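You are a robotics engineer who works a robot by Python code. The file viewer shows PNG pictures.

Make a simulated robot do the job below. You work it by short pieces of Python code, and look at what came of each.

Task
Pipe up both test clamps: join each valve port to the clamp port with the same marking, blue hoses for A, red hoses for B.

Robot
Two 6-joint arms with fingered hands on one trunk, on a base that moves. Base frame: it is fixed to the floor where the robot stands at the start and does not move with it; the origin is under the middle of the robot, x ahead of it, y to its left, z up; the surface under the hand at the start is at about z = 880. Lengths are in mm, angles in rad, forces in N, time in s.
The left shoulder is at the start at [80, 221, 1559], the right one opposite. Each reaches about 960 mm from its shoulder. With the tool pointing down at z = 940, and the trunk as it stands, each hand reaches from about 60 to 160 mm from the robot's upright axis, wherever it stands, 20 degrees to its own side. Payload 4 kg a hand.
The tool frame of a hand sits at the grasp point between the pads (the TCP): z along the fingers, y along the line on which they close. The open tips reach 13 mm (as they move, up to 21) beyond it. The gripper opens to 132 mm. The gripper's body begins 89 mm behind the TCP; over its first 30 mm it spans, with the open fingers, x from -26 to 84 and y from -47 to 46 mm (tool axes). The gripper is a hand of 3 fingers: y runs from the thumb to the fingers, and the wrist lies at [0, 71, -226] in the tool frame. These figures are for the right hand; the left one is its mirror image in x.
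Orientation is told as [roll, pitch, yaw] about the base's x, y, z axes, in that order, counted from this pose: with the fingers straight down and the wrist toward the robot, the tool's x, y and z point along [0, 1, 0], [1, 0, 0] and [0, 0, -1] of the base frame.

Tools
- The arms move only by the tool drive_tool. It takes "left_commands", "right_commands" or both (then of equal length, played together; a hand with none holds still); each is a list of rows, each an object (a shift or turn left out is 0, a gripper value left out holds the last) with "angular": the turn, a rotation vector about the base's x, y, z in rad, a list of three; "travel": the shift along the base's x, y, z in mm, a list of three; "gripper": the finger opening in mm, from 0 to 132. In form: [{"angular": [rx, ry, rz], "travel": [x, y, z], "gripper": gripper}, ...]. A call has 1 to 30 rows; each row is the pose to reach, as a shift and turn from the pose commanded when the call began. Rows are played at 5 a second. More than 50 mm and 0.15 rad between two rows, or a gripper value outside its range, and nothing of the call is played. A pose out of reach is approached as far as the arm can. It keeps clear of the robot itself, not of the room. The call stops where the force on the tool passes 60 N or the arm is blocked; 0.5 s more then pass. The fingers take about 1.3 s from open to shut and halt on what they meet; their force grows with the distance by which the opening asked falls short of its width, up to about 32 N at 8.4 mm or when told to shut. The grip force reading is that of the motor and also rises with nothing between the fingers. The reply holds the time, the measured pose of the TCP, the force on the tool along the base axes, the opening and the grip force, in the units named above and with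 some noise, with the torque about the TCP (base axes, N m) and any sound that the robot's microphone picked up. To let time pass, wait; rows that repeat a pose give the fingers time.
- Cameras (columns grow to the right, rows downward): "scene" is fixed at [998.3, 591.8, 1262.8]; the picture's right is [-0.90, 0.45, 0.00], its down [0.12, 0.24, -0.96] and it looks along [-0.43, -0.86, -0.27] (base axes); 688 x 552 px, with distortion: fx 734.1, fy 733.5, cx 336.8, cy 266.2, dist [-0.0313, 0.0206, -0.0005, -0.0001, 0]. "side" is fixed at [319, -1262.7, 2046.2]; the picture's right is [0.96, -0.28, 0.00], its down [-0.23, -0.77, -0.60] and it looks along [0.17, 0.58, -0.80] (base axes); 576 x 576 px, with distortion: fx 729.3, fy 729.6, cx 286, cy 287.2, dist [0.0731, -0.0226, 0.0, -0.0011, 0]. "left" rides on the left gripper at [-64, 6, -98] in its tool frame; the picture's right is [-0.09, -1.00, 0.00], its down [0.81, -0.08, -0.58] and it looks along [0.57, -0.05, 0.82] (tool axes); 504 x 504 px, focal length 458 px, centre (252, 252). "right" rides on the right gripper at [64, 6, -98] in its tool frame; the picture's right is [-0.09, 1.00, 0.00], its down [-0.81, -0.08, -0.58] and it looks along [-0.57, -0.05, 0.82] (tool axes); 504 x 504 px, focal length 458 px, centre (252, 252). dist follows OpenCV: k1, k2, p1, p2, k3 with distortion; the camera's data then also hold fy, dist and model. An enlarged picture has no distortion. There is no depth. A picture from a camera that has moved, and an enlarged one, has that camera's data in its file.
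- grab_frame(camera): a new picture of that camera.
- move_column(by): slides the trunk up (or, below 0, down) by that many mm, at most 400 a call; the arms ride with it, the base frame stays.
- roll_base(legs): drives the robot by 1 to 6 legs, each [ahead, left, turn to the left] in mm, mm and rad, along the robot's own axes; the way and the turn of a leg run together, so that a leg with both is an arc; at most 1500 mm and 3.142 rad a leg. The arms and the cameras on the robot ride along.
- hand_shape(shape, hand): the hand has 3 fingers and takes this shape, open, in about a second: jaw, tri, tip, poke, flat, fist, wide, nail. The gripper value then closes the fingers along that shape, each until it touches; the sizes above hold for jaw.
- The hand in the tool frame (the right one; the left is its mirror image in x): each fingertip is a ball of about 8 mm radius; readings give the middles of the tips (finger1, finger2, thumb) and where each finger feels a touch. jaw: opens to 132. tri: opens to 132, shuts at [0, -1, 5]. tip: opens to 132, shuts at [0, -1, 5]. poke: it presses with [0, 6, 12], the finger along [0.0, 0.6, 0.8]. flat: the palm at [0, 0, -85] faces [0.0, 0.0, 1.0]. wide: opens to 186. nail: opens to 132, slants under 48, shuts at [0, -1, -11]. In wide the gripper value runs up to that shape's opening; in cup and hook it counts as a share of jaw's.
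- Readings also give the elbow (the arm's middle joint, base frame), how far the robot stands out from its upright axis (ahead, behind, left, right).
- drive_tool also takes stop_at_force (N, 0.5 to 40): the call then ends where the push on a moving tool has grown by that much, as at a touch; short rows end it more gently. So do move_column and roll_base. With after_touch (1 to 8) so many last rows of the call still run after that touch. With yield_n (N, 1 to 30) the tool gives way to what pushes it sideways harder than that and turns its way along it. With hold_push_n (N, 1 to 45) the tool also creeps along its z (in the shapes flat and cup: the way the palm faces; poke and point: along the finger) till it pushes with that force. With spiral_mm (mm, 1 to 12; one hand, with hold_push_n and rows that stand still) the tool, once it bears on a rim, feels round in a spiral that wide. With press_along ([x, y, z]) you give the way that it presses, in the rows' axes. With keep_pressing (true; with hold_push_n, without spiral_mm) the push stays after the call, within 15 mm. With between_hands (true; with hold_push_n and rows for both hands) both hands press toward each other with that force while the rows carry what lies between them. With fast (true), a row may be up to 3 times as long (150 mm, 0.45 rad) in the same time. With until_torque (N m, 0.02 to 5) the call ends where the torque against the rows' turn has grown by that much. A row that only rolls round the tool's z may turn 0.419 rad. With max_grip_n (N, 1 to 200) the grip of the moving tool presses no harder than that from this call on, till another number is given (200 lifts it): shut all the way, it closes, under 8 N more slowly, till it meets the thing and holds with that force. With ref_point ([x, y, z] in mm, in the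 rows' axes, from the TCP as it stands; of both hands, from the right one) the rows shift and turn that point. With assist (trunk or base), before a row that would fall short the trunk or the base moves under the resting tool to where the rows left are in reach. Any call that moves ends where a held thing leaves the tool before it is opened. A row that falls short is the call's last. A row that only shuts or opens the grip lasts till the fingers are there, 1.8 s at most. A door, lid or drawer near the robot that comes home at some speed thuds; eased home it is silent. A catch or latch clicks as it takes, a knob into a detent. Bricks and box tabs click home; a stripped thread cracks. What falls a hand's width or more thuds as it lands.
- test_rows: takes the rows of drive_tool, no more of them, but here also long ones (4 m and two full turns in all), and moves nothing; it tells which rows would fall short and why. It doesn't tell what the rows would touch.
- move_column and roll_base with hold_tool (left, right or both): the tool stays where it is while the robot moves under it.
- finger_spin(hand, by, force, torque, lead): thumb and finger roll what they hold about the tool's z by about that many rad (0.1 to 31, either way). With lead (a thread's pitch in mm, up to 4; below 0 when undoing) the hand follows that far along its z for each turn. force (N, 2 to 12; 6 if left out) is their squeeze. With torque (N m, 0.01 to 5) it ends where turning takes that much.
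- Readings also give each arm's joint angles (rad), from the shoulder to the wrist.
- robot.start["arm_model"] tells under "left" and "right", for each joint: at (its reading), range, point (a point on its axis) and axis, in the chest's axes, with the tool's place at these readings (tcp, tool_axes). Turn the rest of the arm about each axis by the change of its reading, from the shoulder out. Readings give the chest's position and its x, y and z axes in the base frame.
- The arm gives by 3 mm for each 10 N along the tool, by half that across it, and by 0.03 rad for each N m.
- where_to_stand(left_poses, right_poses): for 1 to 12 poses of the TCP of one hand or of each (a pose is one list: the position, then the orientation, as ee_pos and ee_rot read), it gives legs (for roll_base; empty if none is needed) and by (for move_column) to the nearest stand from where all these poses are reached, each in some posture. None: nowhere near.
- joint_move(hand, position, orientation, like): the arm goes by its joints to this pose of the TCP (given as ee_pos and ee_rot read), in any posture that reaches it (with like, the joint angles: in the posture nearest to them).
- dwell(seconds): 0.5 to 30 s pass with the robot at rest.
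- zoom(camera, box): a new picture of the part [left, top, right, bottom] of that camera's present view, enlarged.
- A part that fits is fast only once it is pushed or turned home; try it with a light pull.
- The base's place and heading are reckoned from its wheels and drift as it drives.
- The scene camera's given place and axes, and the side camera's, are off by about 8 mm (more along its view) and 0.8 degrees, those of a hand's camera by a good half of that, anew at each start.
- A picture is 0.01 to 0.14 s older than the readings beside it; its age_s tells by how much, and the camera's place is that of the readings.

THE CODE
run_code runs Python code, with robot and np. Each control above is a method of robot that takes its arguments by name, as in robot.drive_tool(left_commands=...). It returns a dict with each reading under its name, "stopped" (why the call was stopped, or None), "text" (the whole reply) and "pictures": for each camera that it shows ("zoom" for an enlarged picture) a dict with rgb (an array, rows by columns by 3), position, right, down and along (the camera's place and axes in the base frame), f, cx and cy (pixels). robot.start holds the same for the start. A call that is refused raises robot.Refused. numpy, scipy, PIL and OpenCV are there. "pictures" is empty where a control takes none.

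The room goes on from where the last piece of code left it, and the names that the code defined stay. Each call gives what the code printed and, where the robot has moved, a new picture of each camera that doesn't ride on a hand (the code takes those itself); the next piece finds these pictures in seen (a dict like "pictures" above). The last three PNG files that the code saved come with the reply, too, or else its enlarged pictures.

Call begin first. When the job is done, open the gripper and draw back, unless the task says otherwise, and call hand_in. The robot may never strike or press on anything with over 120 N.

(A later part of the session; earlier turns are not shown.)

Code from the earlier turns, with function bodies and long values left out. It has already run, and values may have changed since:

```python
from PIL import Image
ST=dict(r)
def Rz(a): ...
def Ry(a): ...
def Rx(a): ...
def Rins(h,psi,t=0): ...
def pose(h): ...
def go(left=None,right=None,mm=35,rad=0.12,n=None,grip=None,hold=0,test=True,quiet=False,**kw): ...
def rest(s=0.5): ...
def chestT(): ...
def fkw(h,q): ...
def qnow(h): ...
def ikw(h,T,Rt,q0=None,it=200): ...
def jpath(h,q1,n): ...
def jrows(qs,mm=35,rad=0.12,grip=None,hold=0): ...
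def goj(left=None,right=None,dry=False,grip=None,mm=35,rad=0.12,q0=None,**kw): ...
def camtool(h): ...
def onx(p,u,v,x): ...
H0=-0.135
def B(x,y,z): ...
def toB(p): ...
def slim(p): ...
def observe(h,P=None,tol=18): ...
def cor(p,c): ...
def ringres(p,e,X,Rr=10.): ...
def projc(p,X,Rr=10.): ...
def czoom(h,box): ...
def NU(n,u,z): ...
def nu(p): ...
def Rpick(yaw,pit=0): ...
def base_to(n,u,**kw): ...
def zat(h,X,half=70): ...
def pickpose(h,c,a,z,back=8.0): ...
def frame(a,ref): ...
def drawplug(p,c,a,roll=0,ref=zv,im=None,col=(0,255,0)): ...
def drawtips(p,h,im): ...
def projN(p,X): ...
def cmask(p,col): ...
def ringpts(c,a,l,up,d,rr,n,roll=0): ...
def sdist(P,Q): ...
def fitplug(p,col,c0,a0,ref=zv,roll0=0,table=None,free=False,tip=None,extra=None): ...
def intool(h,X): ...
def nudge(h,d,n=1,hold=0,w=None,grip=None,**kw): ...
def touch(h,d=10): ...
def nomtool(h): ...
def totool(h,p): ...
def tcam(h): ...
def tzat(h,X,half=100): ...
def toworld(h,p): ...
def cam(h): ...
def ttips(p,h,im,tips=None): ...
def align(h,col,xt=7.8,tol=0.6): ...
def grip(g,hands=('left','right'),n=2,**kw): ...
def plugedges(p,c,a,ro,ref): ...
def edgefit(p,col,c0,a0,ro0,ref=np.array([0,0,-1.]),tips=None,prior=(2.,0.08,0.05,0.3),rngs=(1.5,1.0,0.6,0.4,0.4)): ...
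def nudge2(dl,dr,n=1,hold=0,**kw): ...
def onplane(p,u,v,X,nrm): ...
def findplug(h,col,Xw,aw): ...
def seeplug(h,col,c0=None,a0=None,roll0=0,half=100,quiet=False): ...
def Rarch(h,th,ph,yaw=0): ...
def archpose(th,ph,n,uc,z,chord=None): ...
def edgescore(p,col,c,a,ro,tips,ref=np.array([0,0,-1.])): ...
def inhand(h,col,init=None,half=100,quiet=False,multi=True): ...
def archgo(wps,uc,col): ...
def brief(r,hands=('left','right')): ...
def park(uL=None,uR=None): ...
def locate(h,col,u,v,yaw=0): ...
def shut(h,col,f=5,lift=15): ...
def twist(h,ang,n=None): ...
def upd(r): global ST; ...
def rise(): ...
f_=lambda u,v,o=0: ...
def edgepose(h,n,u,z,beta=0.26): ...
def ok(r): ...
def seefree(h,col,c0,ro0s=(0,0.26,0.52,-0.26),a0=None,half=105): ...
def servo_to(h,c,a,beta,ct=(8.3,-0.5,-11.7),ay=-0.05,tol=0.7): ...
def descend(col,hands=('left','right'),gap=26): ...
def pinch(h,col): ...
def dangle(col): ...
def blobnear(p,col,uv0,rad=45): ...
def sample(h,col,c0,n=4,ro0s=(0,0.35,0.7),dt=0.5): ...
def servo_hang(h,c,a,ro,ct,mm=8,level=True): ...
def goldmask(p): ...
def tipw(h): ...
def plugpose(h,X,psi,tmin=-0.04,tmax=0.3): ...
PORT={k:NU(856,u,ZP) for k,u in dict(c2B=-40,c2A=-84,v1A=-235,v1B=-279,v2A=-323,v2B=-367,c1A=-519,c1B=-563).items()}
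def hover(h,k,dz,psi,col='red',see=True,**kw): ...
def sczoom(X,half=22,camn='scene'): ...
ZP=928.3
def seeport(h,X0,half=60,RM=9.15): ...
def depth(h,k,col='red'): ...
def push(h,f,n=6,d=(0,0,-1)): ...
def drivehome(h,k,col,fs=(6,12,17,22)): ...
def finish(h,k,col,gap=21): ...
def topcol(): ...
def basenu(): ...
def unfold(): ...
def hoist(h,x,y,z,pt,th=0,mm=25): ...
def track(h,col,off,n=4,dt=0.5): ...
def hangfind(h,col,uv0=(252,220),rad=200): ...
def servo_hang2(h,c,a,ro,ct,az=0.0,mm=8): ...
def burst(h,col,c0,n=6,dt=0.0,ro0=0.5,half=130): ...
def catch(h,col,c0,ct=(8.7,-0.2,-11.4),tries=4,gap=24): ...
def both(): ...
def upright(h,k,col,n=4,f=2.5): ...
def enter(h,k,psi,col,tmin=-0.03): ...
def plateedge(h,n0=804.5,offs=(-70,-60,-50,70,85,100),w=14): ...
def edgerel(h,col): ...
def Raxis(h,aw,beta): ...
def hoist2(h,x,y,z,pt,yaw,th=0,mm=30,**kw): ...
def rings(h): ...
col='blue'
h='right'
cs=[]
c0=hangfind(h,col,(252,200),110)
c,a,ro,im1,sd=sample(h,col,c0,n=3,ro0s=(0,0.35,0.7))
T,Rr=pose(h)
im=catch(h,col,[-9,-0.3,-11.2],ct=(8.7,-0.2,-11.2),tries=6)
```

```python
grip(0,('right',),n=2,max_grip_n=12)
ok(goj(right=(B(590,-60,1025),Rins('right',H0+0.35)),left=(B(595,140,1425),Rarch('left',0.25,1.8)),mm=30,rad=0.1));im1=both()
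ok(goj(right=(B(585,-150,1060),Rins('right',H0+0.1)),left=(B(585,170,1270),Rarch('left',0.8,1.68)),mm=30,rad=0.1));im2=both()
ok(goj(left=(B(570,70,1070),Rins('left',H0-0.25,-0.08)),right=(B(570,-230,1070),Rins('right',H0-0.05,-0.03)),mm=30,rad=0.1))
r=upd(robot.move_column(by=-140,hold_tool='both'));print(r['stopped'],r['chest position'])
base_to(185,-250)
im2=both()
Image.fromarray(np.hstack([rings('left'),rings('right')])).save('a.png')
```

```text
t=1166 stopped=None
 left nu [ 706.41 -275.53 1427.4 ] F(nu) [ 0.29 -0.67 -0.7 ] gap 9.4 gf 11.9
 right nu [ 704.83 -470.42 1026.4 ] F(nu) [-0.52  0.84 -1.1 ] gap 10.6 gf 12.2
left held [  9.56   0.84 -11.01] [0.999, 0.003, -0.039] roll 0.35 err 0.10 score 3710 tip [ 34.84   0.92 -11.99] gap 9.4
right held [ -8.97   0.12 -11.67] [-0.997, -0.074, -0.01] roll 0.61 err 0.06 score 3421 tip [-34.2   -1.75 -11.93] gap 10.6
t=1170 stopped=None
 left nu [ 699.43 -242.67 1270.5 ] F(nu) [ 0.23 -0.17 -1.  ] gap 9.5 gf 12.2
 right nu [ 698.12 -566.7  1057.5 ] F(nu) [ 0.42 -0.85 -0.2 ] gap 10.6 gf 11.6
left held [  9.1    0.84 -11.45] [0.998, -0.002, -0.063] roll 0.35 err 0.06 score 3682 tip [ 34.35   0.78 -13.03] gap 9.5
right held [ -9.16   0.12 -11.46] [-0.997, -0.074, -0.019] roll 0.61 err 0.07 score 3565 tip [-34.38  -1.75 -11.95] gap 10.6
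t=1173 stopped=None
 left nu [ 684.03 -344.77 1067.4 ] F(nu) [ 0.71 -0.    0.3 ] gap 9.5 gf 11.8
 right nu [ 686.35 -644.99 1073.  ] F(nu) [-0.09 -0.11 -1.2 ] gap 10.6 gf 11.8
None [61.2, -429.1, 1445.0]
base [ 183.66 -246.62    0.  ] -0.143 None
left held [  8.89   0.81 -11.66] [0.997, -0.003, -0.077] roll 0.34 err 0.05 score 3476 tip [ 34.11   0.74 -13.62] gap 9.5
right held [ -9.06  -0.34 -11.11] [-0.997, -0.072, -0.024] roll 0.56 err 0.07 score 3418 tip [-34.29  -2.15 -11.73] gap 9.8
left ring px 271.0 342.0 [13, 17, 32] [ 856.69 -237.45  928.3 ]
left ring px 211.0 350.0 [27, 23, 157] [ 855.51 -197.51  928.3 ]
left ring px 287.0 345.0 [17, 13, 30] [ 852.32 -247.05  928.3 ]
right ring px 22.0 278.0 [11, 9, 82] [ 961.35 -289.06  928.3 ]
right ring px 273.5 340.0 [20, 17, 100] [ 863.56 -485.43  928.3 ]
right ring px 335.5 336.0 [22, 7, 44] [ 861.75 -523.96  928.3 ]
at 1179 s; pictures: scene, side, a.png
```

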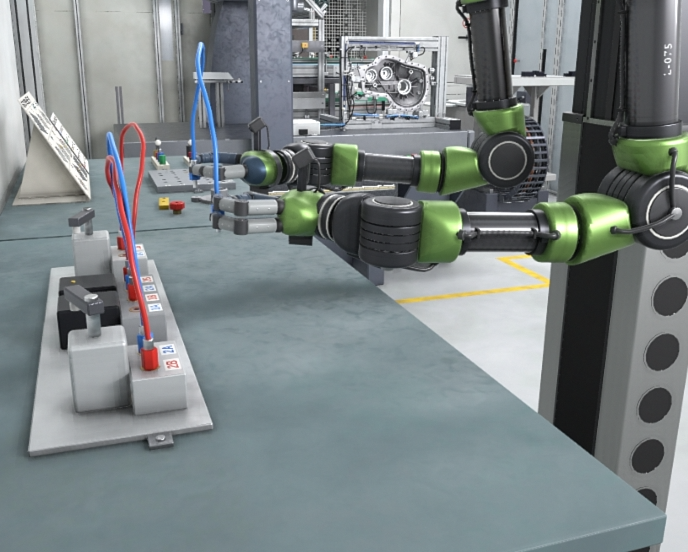

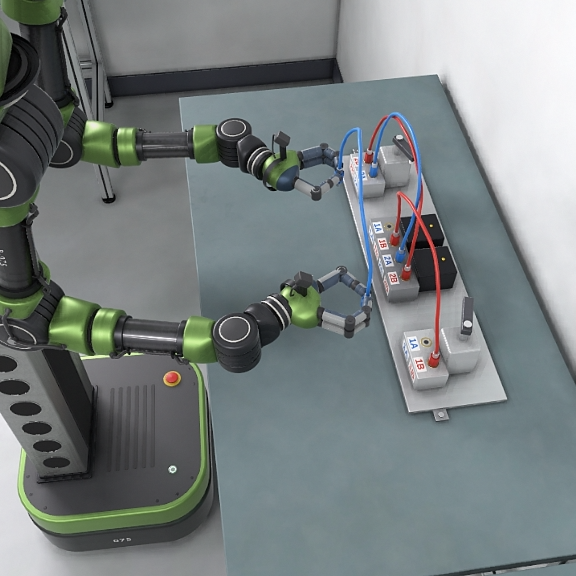

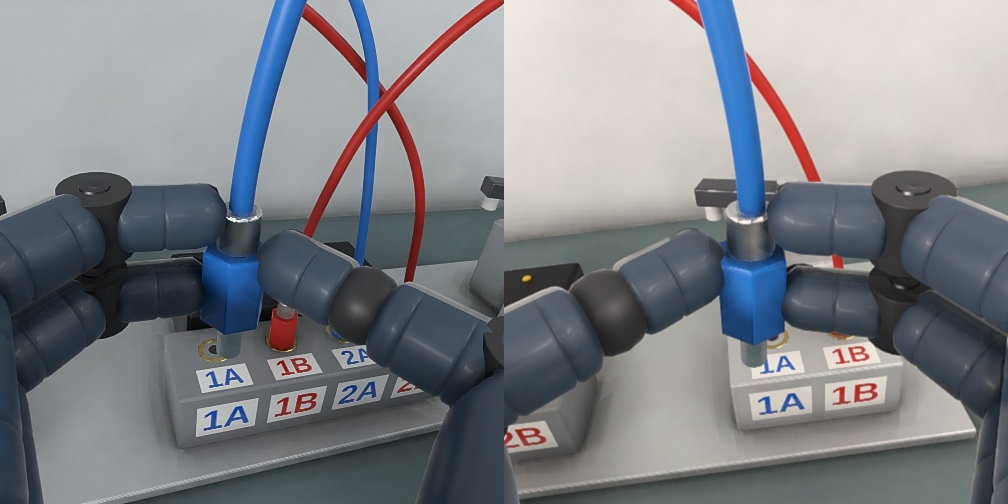

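```python
PORT['v1A']=NU(856,-198,ZP);PORT['c1A']=NU(864,-481,ZP)
h='left';k='v1A';psi=-0.27
print(ikw(h,*plugpose(h,PORT[k]+[0,0,-13],psi,tmin=-0.04),None)[:2],ikw('right',*plugpose('right',PORT['c1A']+[0,0,-13],-0.38,tmin=-0.03),None)[:2])
ok(go(left=plugpose('left',PORT[k]+NU(-25,0,40),psi,tmin=-0.07),right=(NU(805,-482,1030),Rins('right',H0-0.2,-0.15)),mm=20,rad=0.08,hold=1))
im1=both();X,rr,cov,im=seeport(h,PORT[k]);print(nu(X),rr,cov)
Image.fromarray(np.hstack([im,cam(h)['rgb']])).save('a.png')
```

```text
(array([-0.11,  0.13,  0.  ,  1.14,  1.85, -0.9 , -0.43]), np.float64(0.16211770363093378)) (array([-0.01,  0.03,  0.  ,  1.3 ,  2.16, -0.38, -0.7 ]), np.float64(0.16339746233878114))
t=1181 stopped=None
 left nu [ 842.1  -203.11 1005.8 ] F(nu) [-0.18 -0.13  0.3 ] gap 9.5 gf 12.2
 right nu [ 803.43 -483.87 1031.8 ] F(nu) [-0.41  0.05 -1.6 ] gap 10.1 gf 12.4
left held [  8.82   0.81 -11.7 ] [0.997, -0.005, -0.078] roll 0.34 err 0.05 score 3532 tip [ 34.05   0.68 -13.67] gap 9.5
right held [ -9.92  -0.19 -10.23] [-0.996, -0.076, -0.056] roll 0.55 err 0.09 score 3344 tip [-35.11  -2.1  -11.64] gap 10.1
[ 855.82 -201.36  928.3 ] 9.232690398562102 1.0
at 1181 s; pictures: scene, side, a.png
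```

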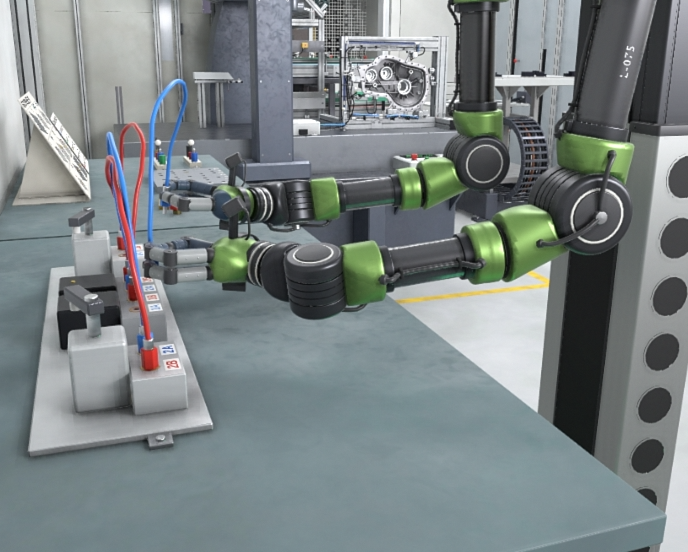

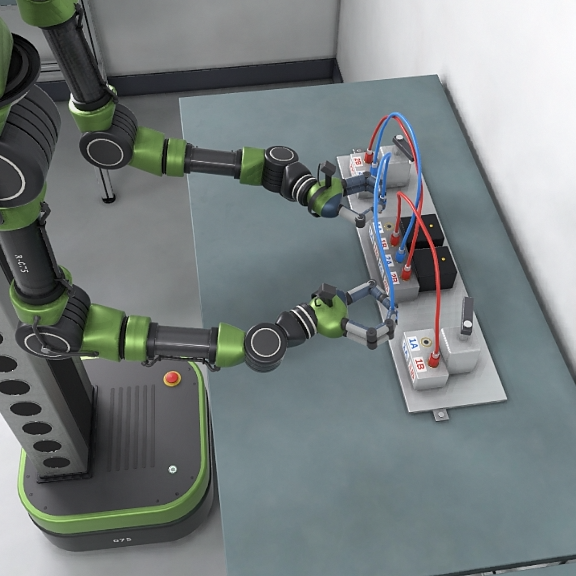

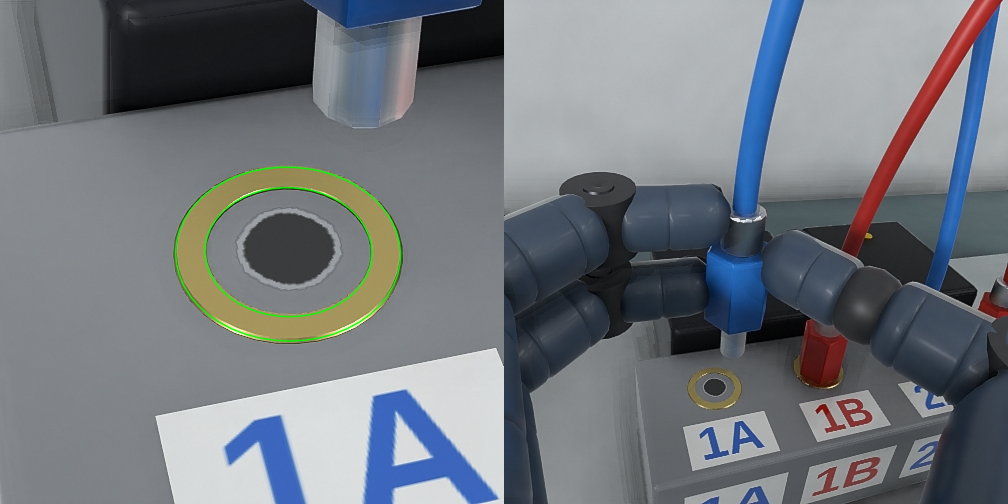

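```python
PORT[k]=X
im1=enter(h,k,psi,col,tmin=-0.04)
r=nudge(h,[0,0,-6.5],n=5,stop_at_force=2.5);print(r['stopped']);im2=depth(h,k,col)
if tipw(h)[0][2]-ZP<-1.0: im2=upright(h,k,col,n=2)
inhand('right',col,multi=False)
Image.fromarray(np.hstack([im1,cam(h)['rgb']])).save('a.png')
```

```text
left port [ 855.56 -201.24  928.3 ] r 9.30 cov 1.00 tip-port [ 0.64 -0.6  12.9 ] axis [-0.038, 0.013, -0.999] held [  8.74   0.8  -11.79] [0.997, -0.005, -0.082]
left port [ 855.59 -200.92  928.3 ] r 9.29 cov 0.91 tip-port [0.96 0.65 3.25] axis [-0.033, 0.012, -0.999] held [  8.58   0.8  -11.96] [0.997, -0.006, -0.078]
  trim [0.58 0.02 2.79] 0.90625
stopped in row 5 (left hand): the force on the tool changed by as much as was asked; the commanded pose now lies on the row's line, as far along as the tool got
left tip-port [ 0.53  1.28 -2.38] axis [-0.015, 0.009, -1.0] held [  8.73   0.81 -11.63] [0.998, -0.004, -0.057] roll 0.34 gap 9.5 F [0.16 1.03 0.  ]
left tip-port [ 0.68  1.23 -2.5 ] axis [-0.013, 0.008, -1.0] held [  8.85   0.81 -11.52] [0.998, -0.005, -0.055] roll 0.34 gap 9.5 F [0.16 1.03 0.  ]
right held [ -9.89   0.18 -10.5 ] [-0.995, -0.068, -0.079] roll 0.57 err 0.09 score 3316 tip [-35.06  -1.53 -12.49] gap 10.5
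at 1186 s; pictures: scene, side, a.png
```

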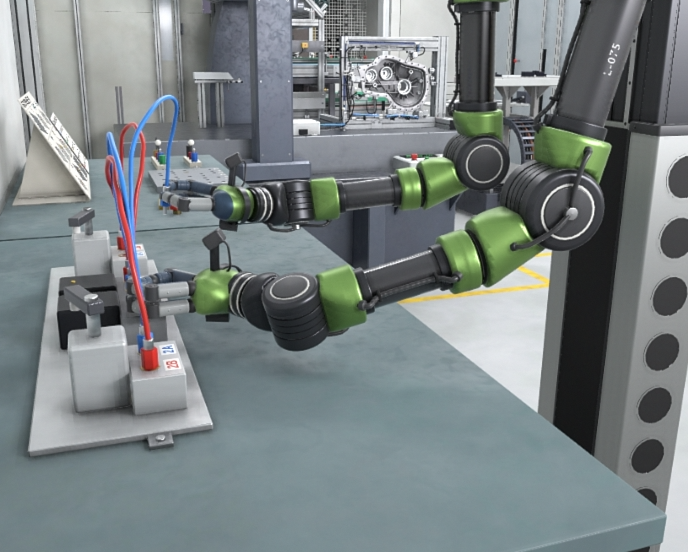

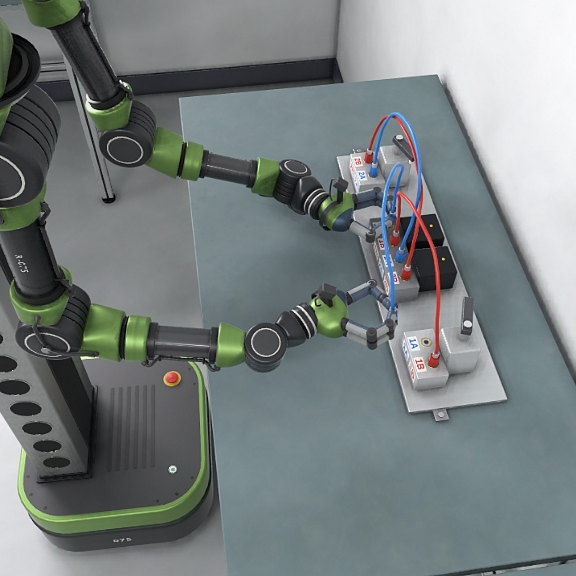

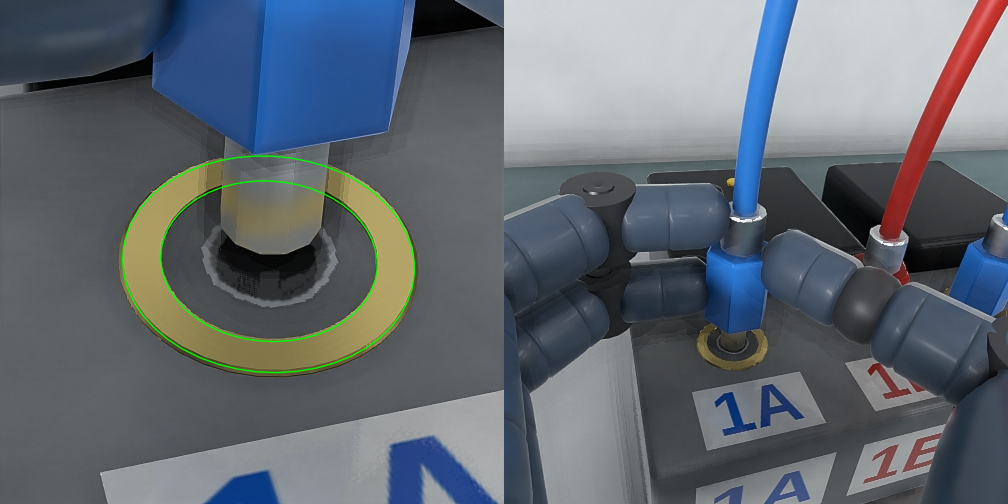

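```python
r=upd(robot.drive_tool(left_commands=[{}]*4,hold_push_n=4,press_along=[0,0,-1]))
ok(go(right=(NU(825,-482,1015),Rins('right',H0-0.25,0.03)),mm=12,rad=0.07,quiet=True))
sn,im=drivehome(h,k,col);print(sn,ST['left_fingertips']);inhand('right',col,multi=False)
Image.fromarray(np.hstack([im,cam(h)['rgb']])).save('a.png')
```

```text
push 6 [] None
left tip-port [ 0.94  1.48 -6.03] axis [-0.017, 0.005, -1.0] held [  8.66   0.75 -11.62] [0.998, -0.008, -0.06] roll 0.34 gap 9.5 F [0.08 0.   3.99]
push 12 [] None
left tip-port [ 0.68  1.49 -7.57] axis [-0.015, 0.004, -1.0] held [  8.35   0.83 -11.9 ] [0.998, -0.009, -0.061] roll 0.34 gap 9.7 F [-0.15 -0.17  8.14]
push 17 ['heard: snap'] None
left tip-port [  0.19   0.41 -13.07] axis [-0.013, 0.003, -1.0] held [  8.02   0.92 -12.02] [0.998, -0.008, -0.06] roll 0.34 gap 9.8 F [-1.23  0.24 12.32]
True [[-11.8, 12.2, -12.0], [11.7, 14.0, -9.8], [0.0, -12.2, -13.8]]
right held [ -9.31   0.1  -11.15] [-0.997, -0.059, -0.056] roll 0.61 err 0.07 score 3563 tip [-34.53  -1.41 -12.57] gap 10.5
at 1195 s; pictures: scene, side, a.png
```

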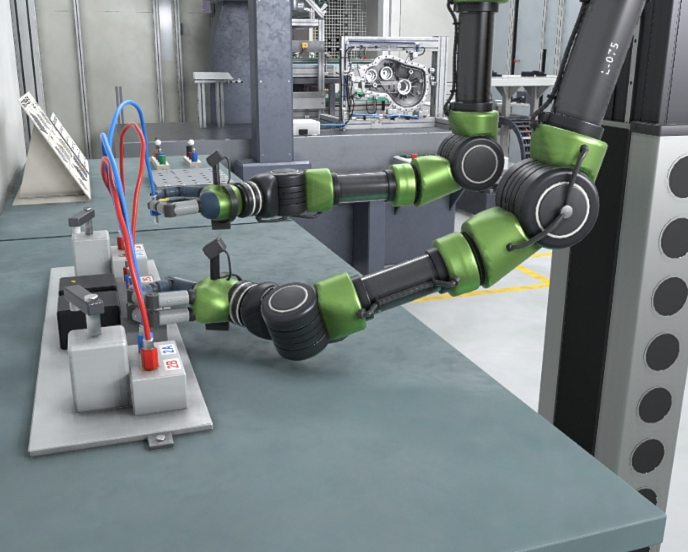

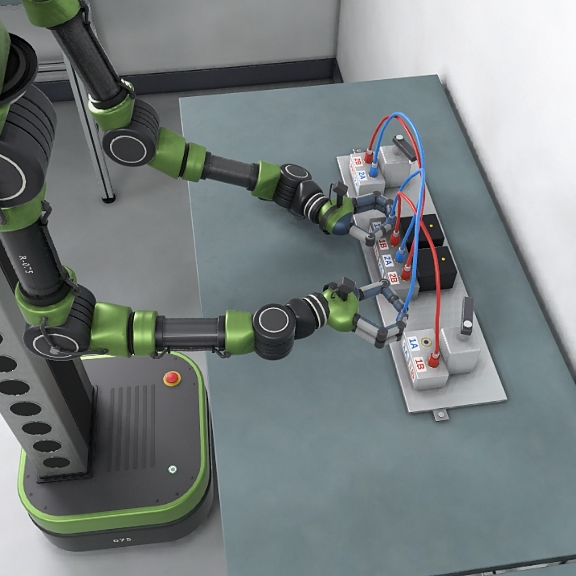

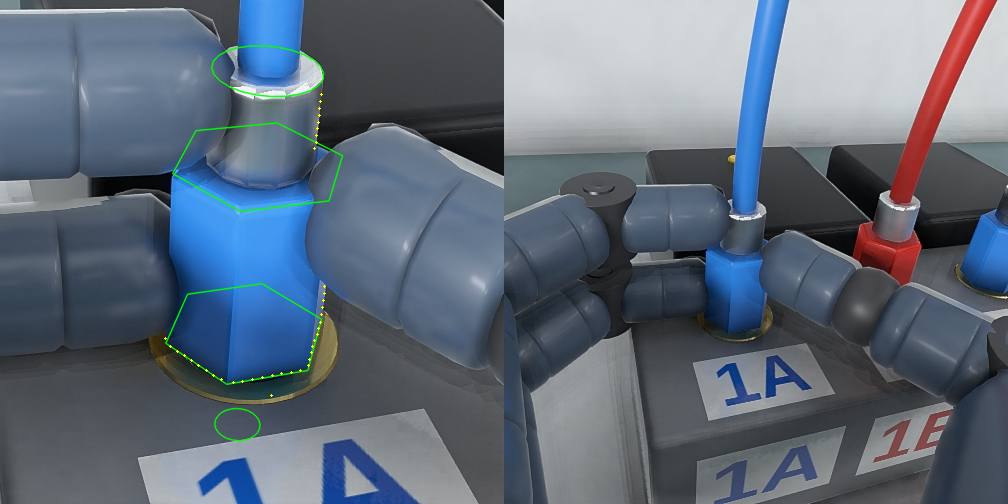

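```python
im0=finish(h,k,col);iml=cam(h)['rgb']
ok(go(left=(NU(740,-100,1030),Rins('left',H0-0.1)),mm=25,rad=0.1,quiet=True))
h='right';k='c1A';psi=-0.38
inhand(h,col,multi=False)
ok(go(right=plugpose(h,PORT[k]+NU(-25,0,40),psi),mm=12,rad=0.08,hold=1))
X,rr,cov,im=seeport(h,PORT[k]);print(nu(X),rr,cov)
Image.fromarray(np.hstack([iml,cam(h)['rgb']])).save('a.png')
```

```text
push 2: [] left tip-port [  0.08   0.63 -12.67] axis [-0.016, 0.007, -1.0] held [  8.59   0.88 -12.09] [0.998, -0.006, -0.059] roll 0.34 gap 9.8 F [-0.84 -0.01  5.23]
  pull 4: [] left tip-port [  0.4    0.38 -12.89] axis [-0.01, -0.003, -1.0] held [  9.26   0.81 -12.06] [0.998, -0.011, -0.054] roll 0.33 gap 9.8 F [-0.23 -0.39 -6.16]
  push 16: [] left tip-port [  1.18   0.92 -14.83] axis [0.012, 0.0, -1.0] held [ 10.72   0.97 -12.39] [0.999, -0.005, -0.04] roll 0.34 gap 9.9 F [-2.23  0.49 13.33]
  push 1: [] left tip-port [ -4.81   3.43 -13.56] axis [-0.142, 0.067, -0.988] held [  9.54   1.33 -13.73] [0.981, 0.022, -0.195] roll 0.40 gap 9.9 F [-0.85 -0.38  4.12]
t=1206 stopped=None
 left nu [ 814.47 -190.62  977.8 ] F(nu) [ 0.8 -0.7 -0.5] gap 21.2 gf 0.0
right held [ -9.56   0.04 -11.  ] [-0.997, -0.063, -0.037] roll 0.61 err 0.08 score 3318 tip [-34.79  -1.54 -11.94] gap 10.5
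t=1209 stopped=None
 right nu [ 849.59 -484.16 1002.2 ] F(nu) [-1.35 -0.49 -1.  ] gap 10.5 gf 11.7
[ 867.33 -483.86  928.3 ] 9.2078143990477 0.90625
at 1209 s; pictures: scene, side, a.png
```

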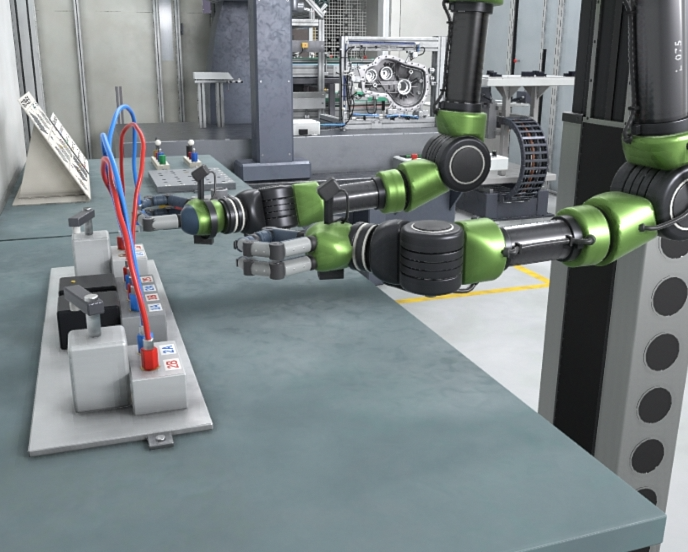

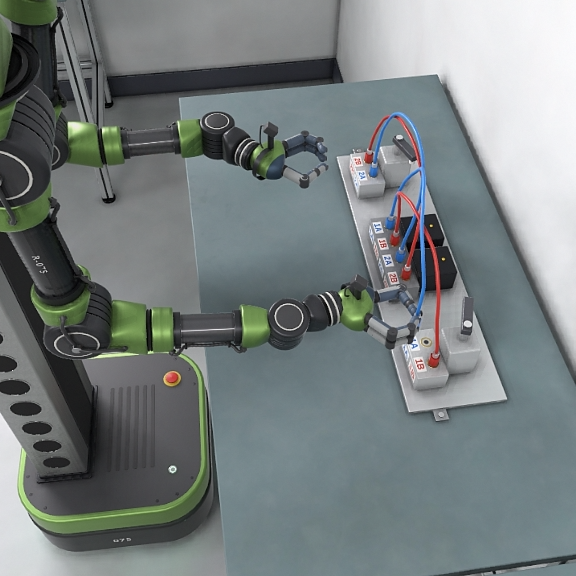

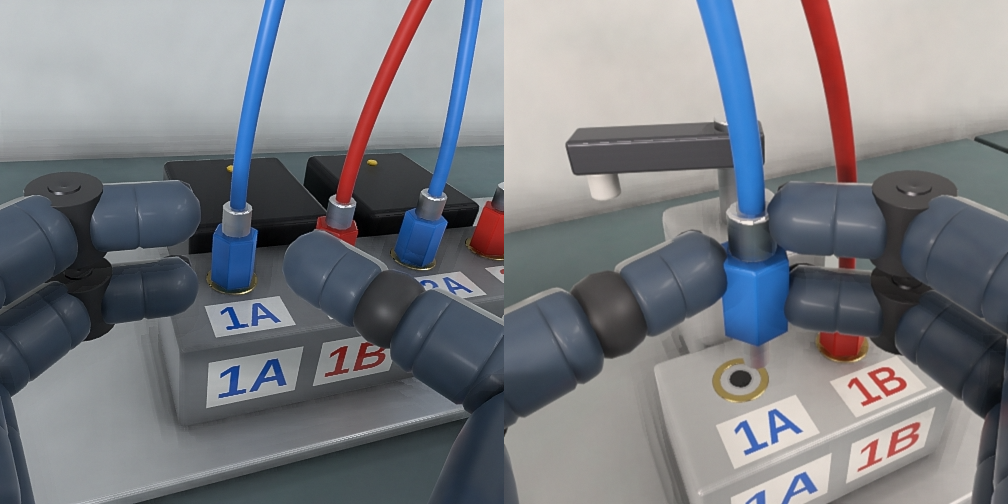

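```python
PORT[k]=X
im1=enter(h,k,psi,col,tmin=-0.04)
r=nudge(h,[0,0,-6.5],n=5,stop_at_force=2.5);print(r['stopped']);im2=depth(h,k,col)
if tipw(h)[0][2]-ZP<-1.0: im2=upright(h,k,col,n=2)
Image.fromarray(np.hstack([im1,cam(h)['rgb']])).save('a.png')
```

```text
right port [ 866.34 -485.11  928.3 ] r 9.14 cov 1.00 tip-port [ 0.42 -0.56 13.85] axis [-0.019, 0.006, -1.0] held [ -9.33   0.11 -11.15] [-0.997, -0.059, -0.051]
right port [ 868.47 -484.29  928.3 ] r 9.34 cov 0.91 tip-port [-1.79  0.73  5.36] axis [-0.012, 0.005, -1.0] held [ -9.29   0.1  -11.17] [-0.997, -0.059, -0.057]
  trim [-0.43  0.08  4.32] 0.90625
None
right tip-port [-1.7   1.32 -1.76] axis [-0.019, 0.004, -1.0] held [ -9.33   0.08 -11.15] [-0.996, -0.058, -0.06] roll 0.60 gap 10.5 F [ 0.24  0.44 -0.1 ]
right tip-port [-1.93  1.4  -1.6 ] axis [-0.023, 0.005, -1.0] held [ -9.18   0.09 -11.28] [-0.996, -0.058, -0.065] roll 0.60 gap 10.5 F [ 0.24  0.44 -0.1 ]
at 1214 s; pictures: scene, side, a.png
```

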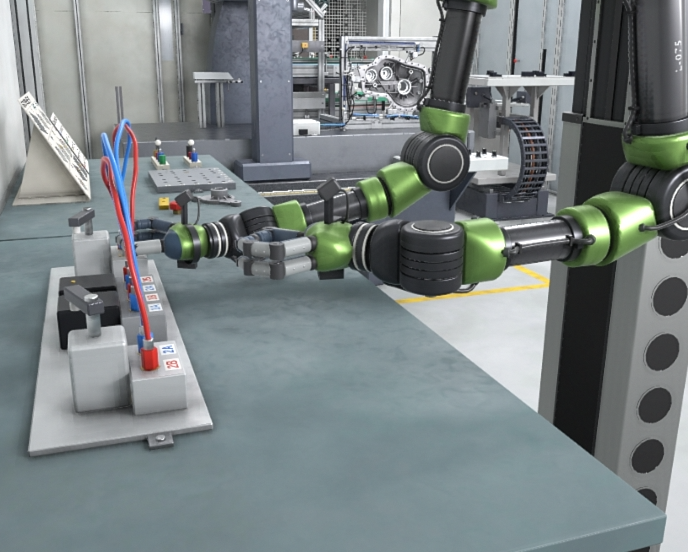

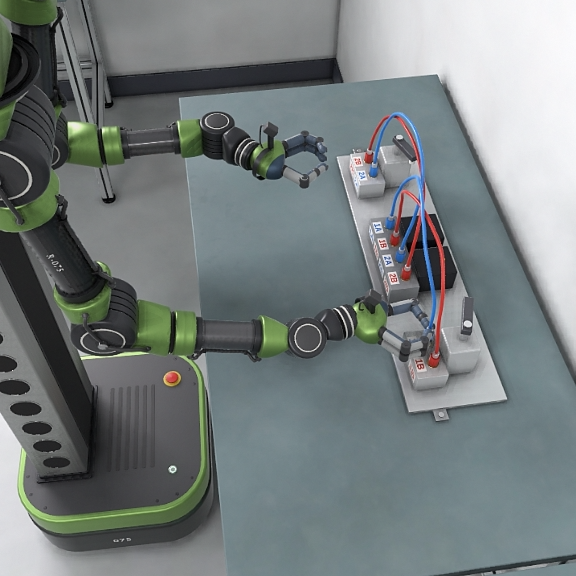

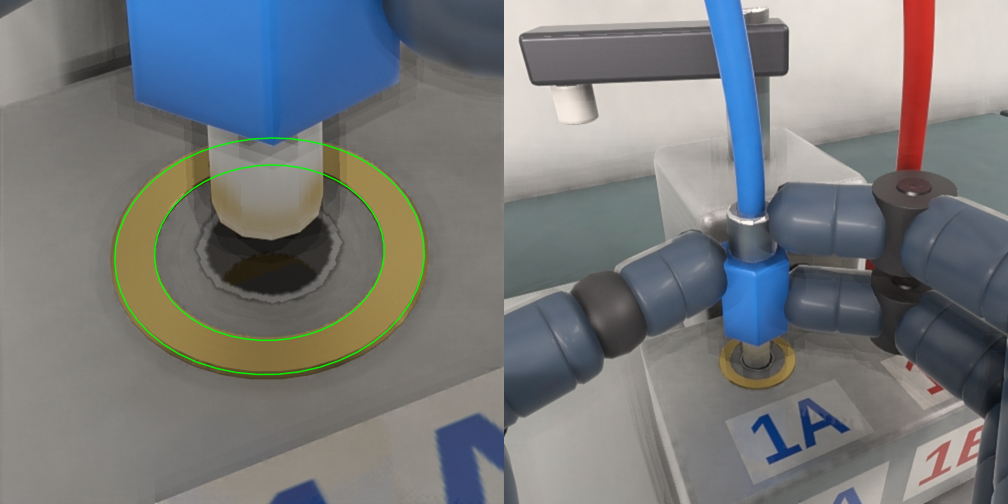

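```python
r=upd(robot.drive_tool(right_commands=[{}]*5,hold_push_n=3.5,press_along=[0,0,-1]));depth(h,k,col)
sn,im=drivehome(h,k,col);print(sn,ST['right_fingertips'])
Image.fromarray(np.hstack([im,cam(h)['rgb']])).save('a.png')
```

```text
right tip-port [-1.01  1.34 -2.88] axis [-0.022, 0.003, -1.0] held [ -8.76   0.23 -11.58] [-0.996, -0.057, -0.061] roll 0.61 gap 10.5 F [-0.13  0.05  2.02]
push 6 [] None
right tip-port [-0.71  0.63 -6.16] axis [-0.007, -0.001, -1.0] held [ -8.62   0.3  -11.73] [-0.997, -0.057, -0.047] roll 0.62 gap 10.6 F [-0.33 -0.07  3.66]
push 12 [] None
right tip-port [ -0.19   1.02 -10.46] axis [-0.009, -0.017, -1.0] held [ -8.3    0.88 -11.92] [-0.998, -0.04, -0.047] roll 0.68 gap 10.6 F [-0.45  0.05  9.22]
push 17 ['heard: snap'] None
right tip-port [  0.22  -0.28 -13.89] axis [-0.002, -0.011, -1.0] held [ -7.6    1.   -12.38] [-0.998, -0.05, -0.045] roll 0.71 gap 10.6 F [-1.42 -0.57 12.69]
True [[12.2, 12.8, -11.8], [-11.9, 13.5, -11.2], [-0.1, -12.3, -14.2]]
at 1222 s; pictures: scene, side, a.png
```

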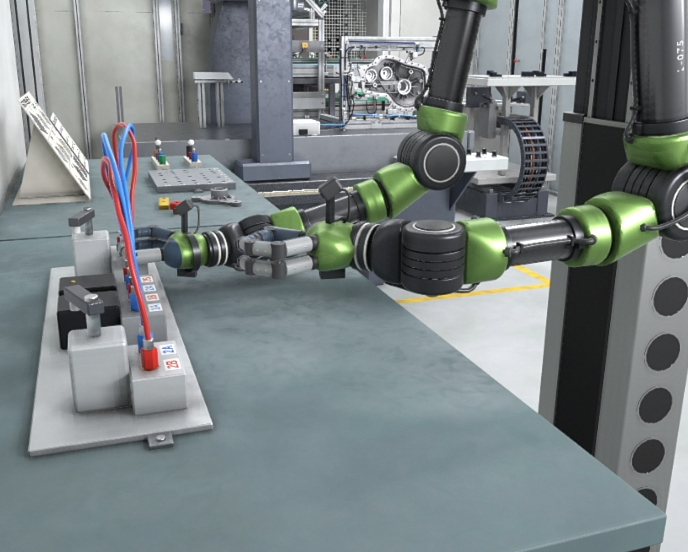

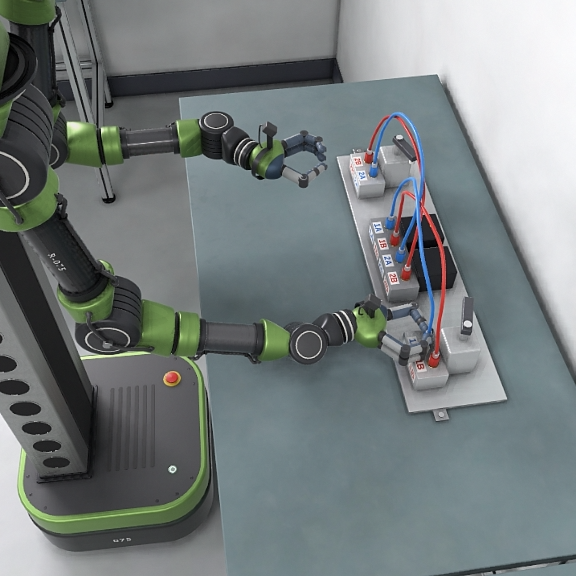

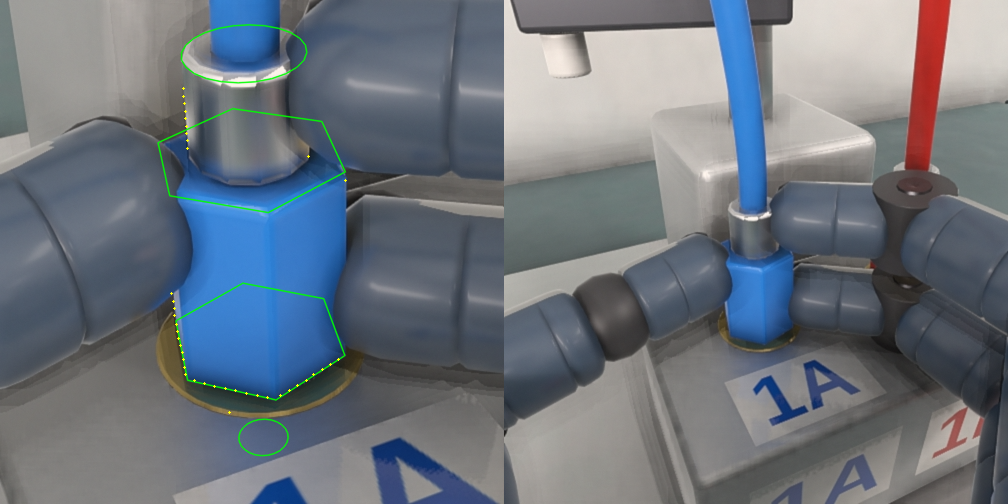

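```python
im0=finish(h,k,col)
ok(go(right=(NU(735,-450,1010),Rins('right',H0)),left=(NU(735,-110,1010),Rins('left',H0)),mm=20,rad=0.1,quiet=True))
grip(100,n=4);rest(3)
Image.fromarray(np.hstack([cam('left')['rgb'],cam('right')['rgb']])).save('a.png')
z=robot.zoom(camera='side',box=[290,95,590-14,381+0])['pictures']['zoom'];Image.fromarray(z['rgb']).save('b.png')
```

```text
push 2: [] right tip-port [ -1.12   1.1  -13.19] axis [-0.001, -0.008, -1.0] held [ -8.37   0.77 -12.32] [-0.998, -0.053, -0.038] roll 0.71 gap 10.6 F [-0.63 -0.13  5.5 ]
  pull 4: [] right tip-port [ -2.21   1.67 -13.13] axis [0.014, 0.008, -1.0] held [ -9.28   0.42 -11.93] [-0.997, -0.071, -0.032] roll 0.71 gap 10.6 F [ 1.12  1.87 -4.93]
  push 16: [] right tip-port [ -0.26   1.   -12.76] axis [0.0, -0.006, -1.0] held [ -8.13   0.99 -12.07] [-0.997, -0.054, -0.048] roll 0.72 gap 10.6 F [-2.76 -1.2  13.31]
  push 1: [] right tip-port [ -1.62  -0.26 -12.86] axis [-0.005, 0.004, -1.0] held [ -8.42   0.69 -12.18] [-0.997, -0.06, -0.047] roll 0.73 gap 10.6 F [-0.84  0.36  4.61]
t=1233 stopped=None
 right nu [ 830.82 -470.06  974.1 ] F(nu) [-0.11  0.09 -1.  ] gap 20.9 gf 0.1
at 1240 s; pictures: scene, side, a.png, b.png
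```

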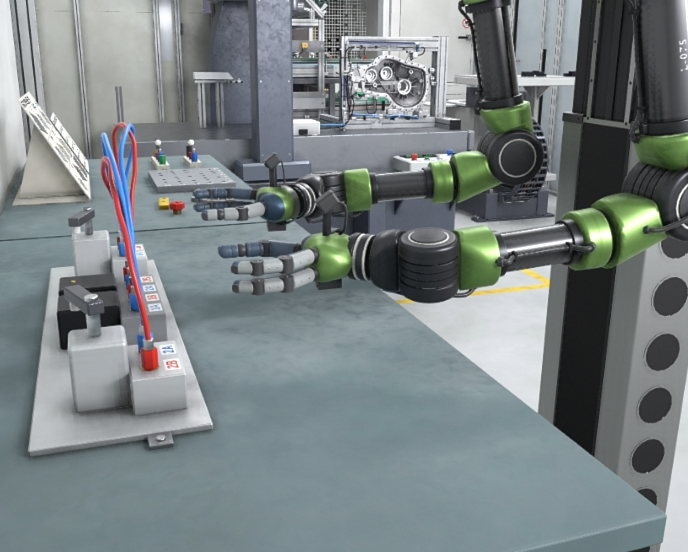

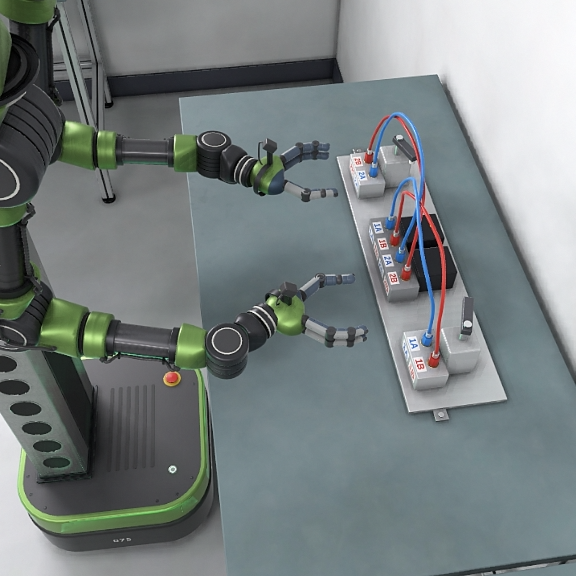

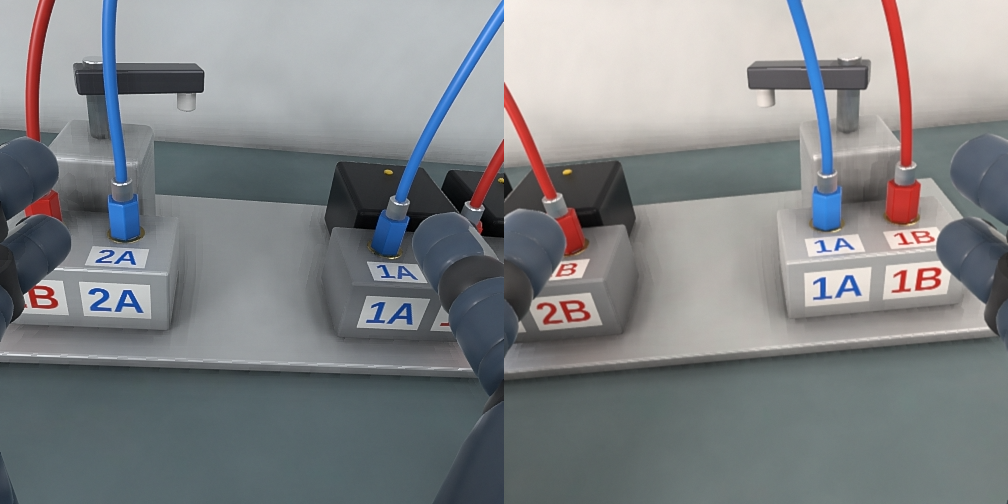

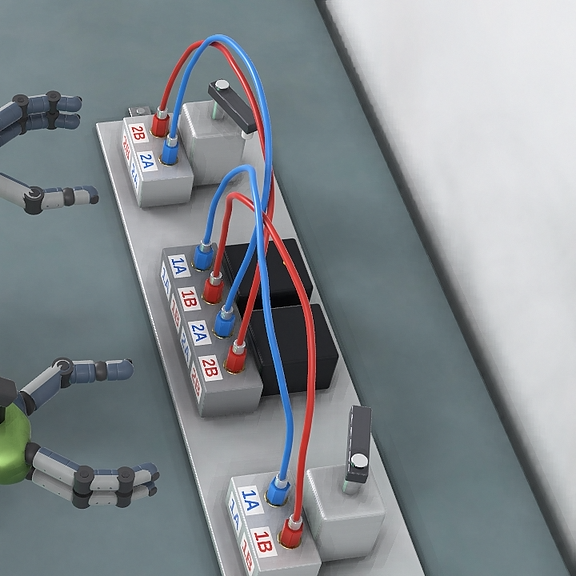

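```python
ok(go(right=(NU(725,-440,1010),None),left=(NU(725,-50,1010),None),mm=20,quiet=True))
def view(h,X,half):
    T,Rr=pose(h);return tzat(h,Rr.T@(X-T),half)['rgb']
a1=view('left',NU(856,-32,935),85);a3=view('right',NU(866,-507,935),85)
ok(go(right=(NU(715,-275,1020),Rins('right',H0+0.1)),left=(NU(715,20,1020),None),mm=25,quiet=True))
a2=view('right',NU(858,-268,935),135)
Image.fromarray(np.hstack([a1,a2,a3])).save('a.png')
```

```text
at 1243 s; pictures: scene, side, a.png
```

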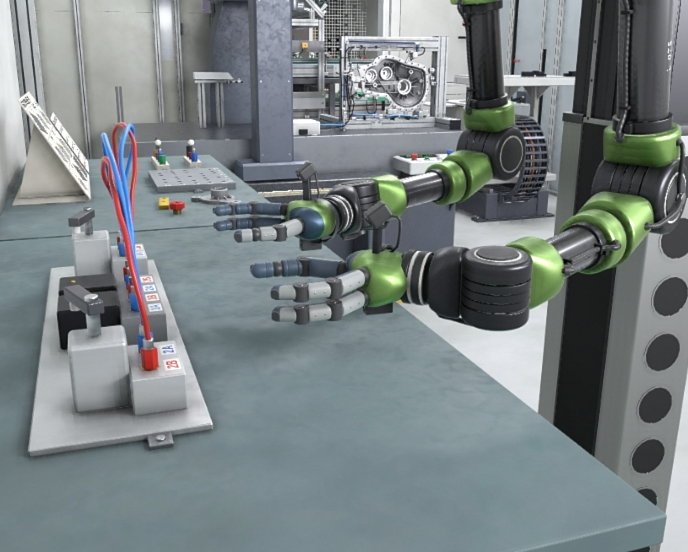

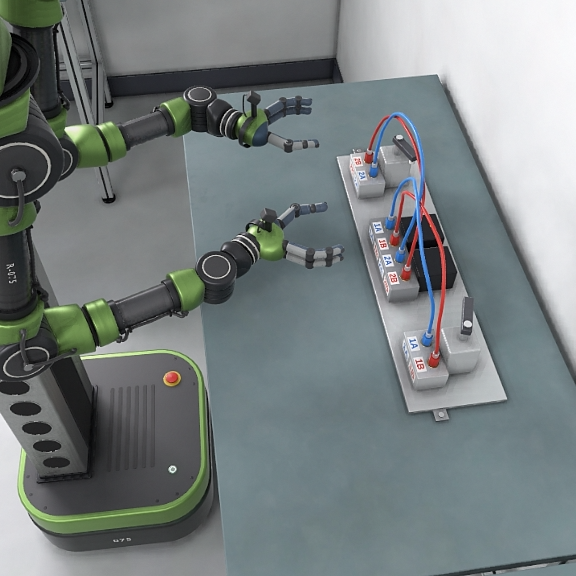

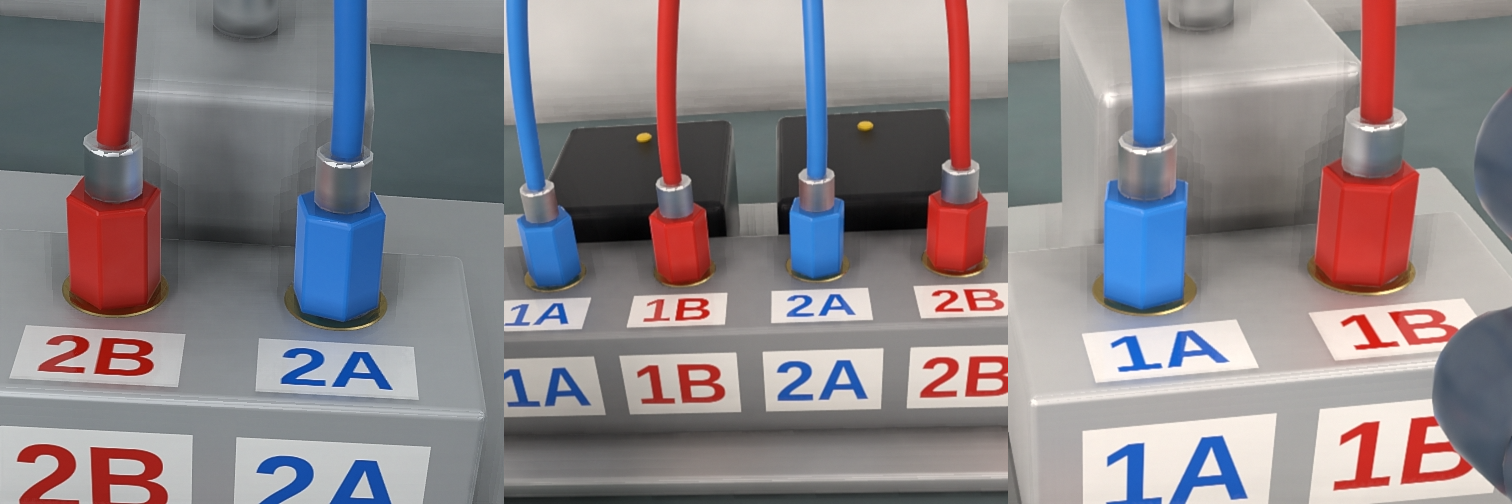

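```python
grip(132,n=3)
base_to(-60,-250)
r=rest(5);print([l for l in r['text'].split('\n') if 'heard' in l])
z=robot.zoom(camera='side',box=[255,95,575,415])['pictures']['zoom'];Image.fromarray(z['rgb']).save('a.png')
```

```text
base [ -57.54 -257.69    0.  ] -0.133 None
[]
at 1252 s; pictures: scene, side, a.png
```

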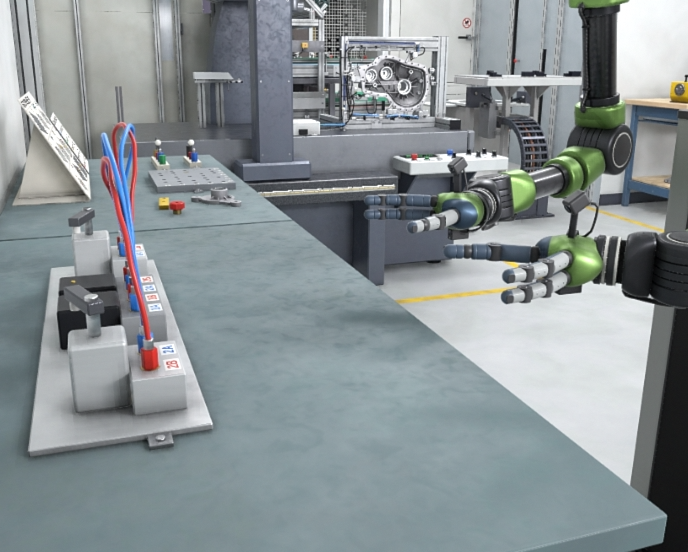

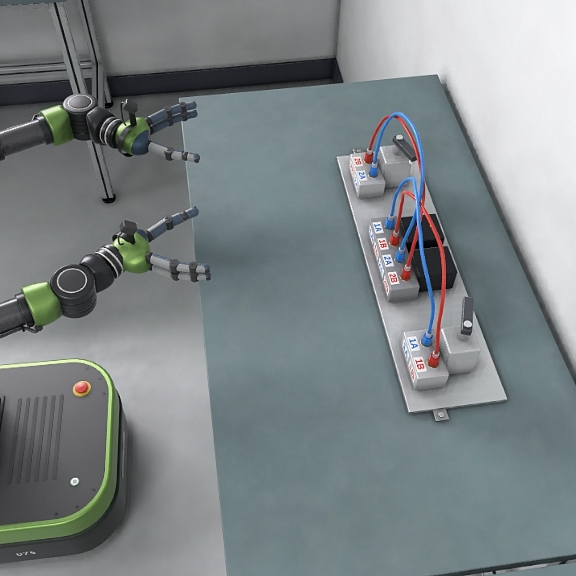

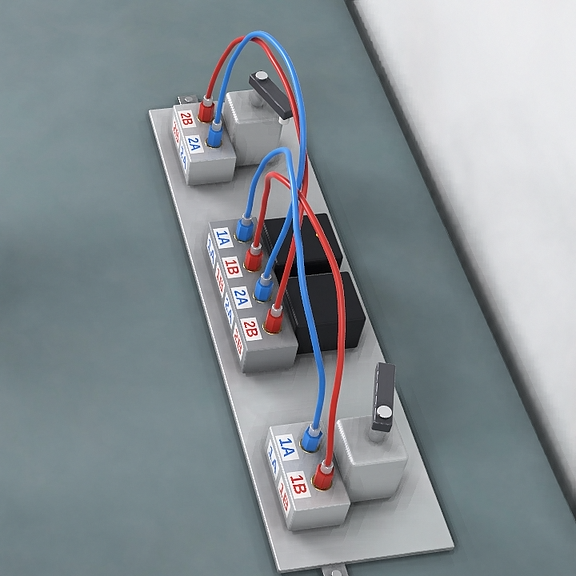

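Request:
hand_in()

```text
Handed in.
```

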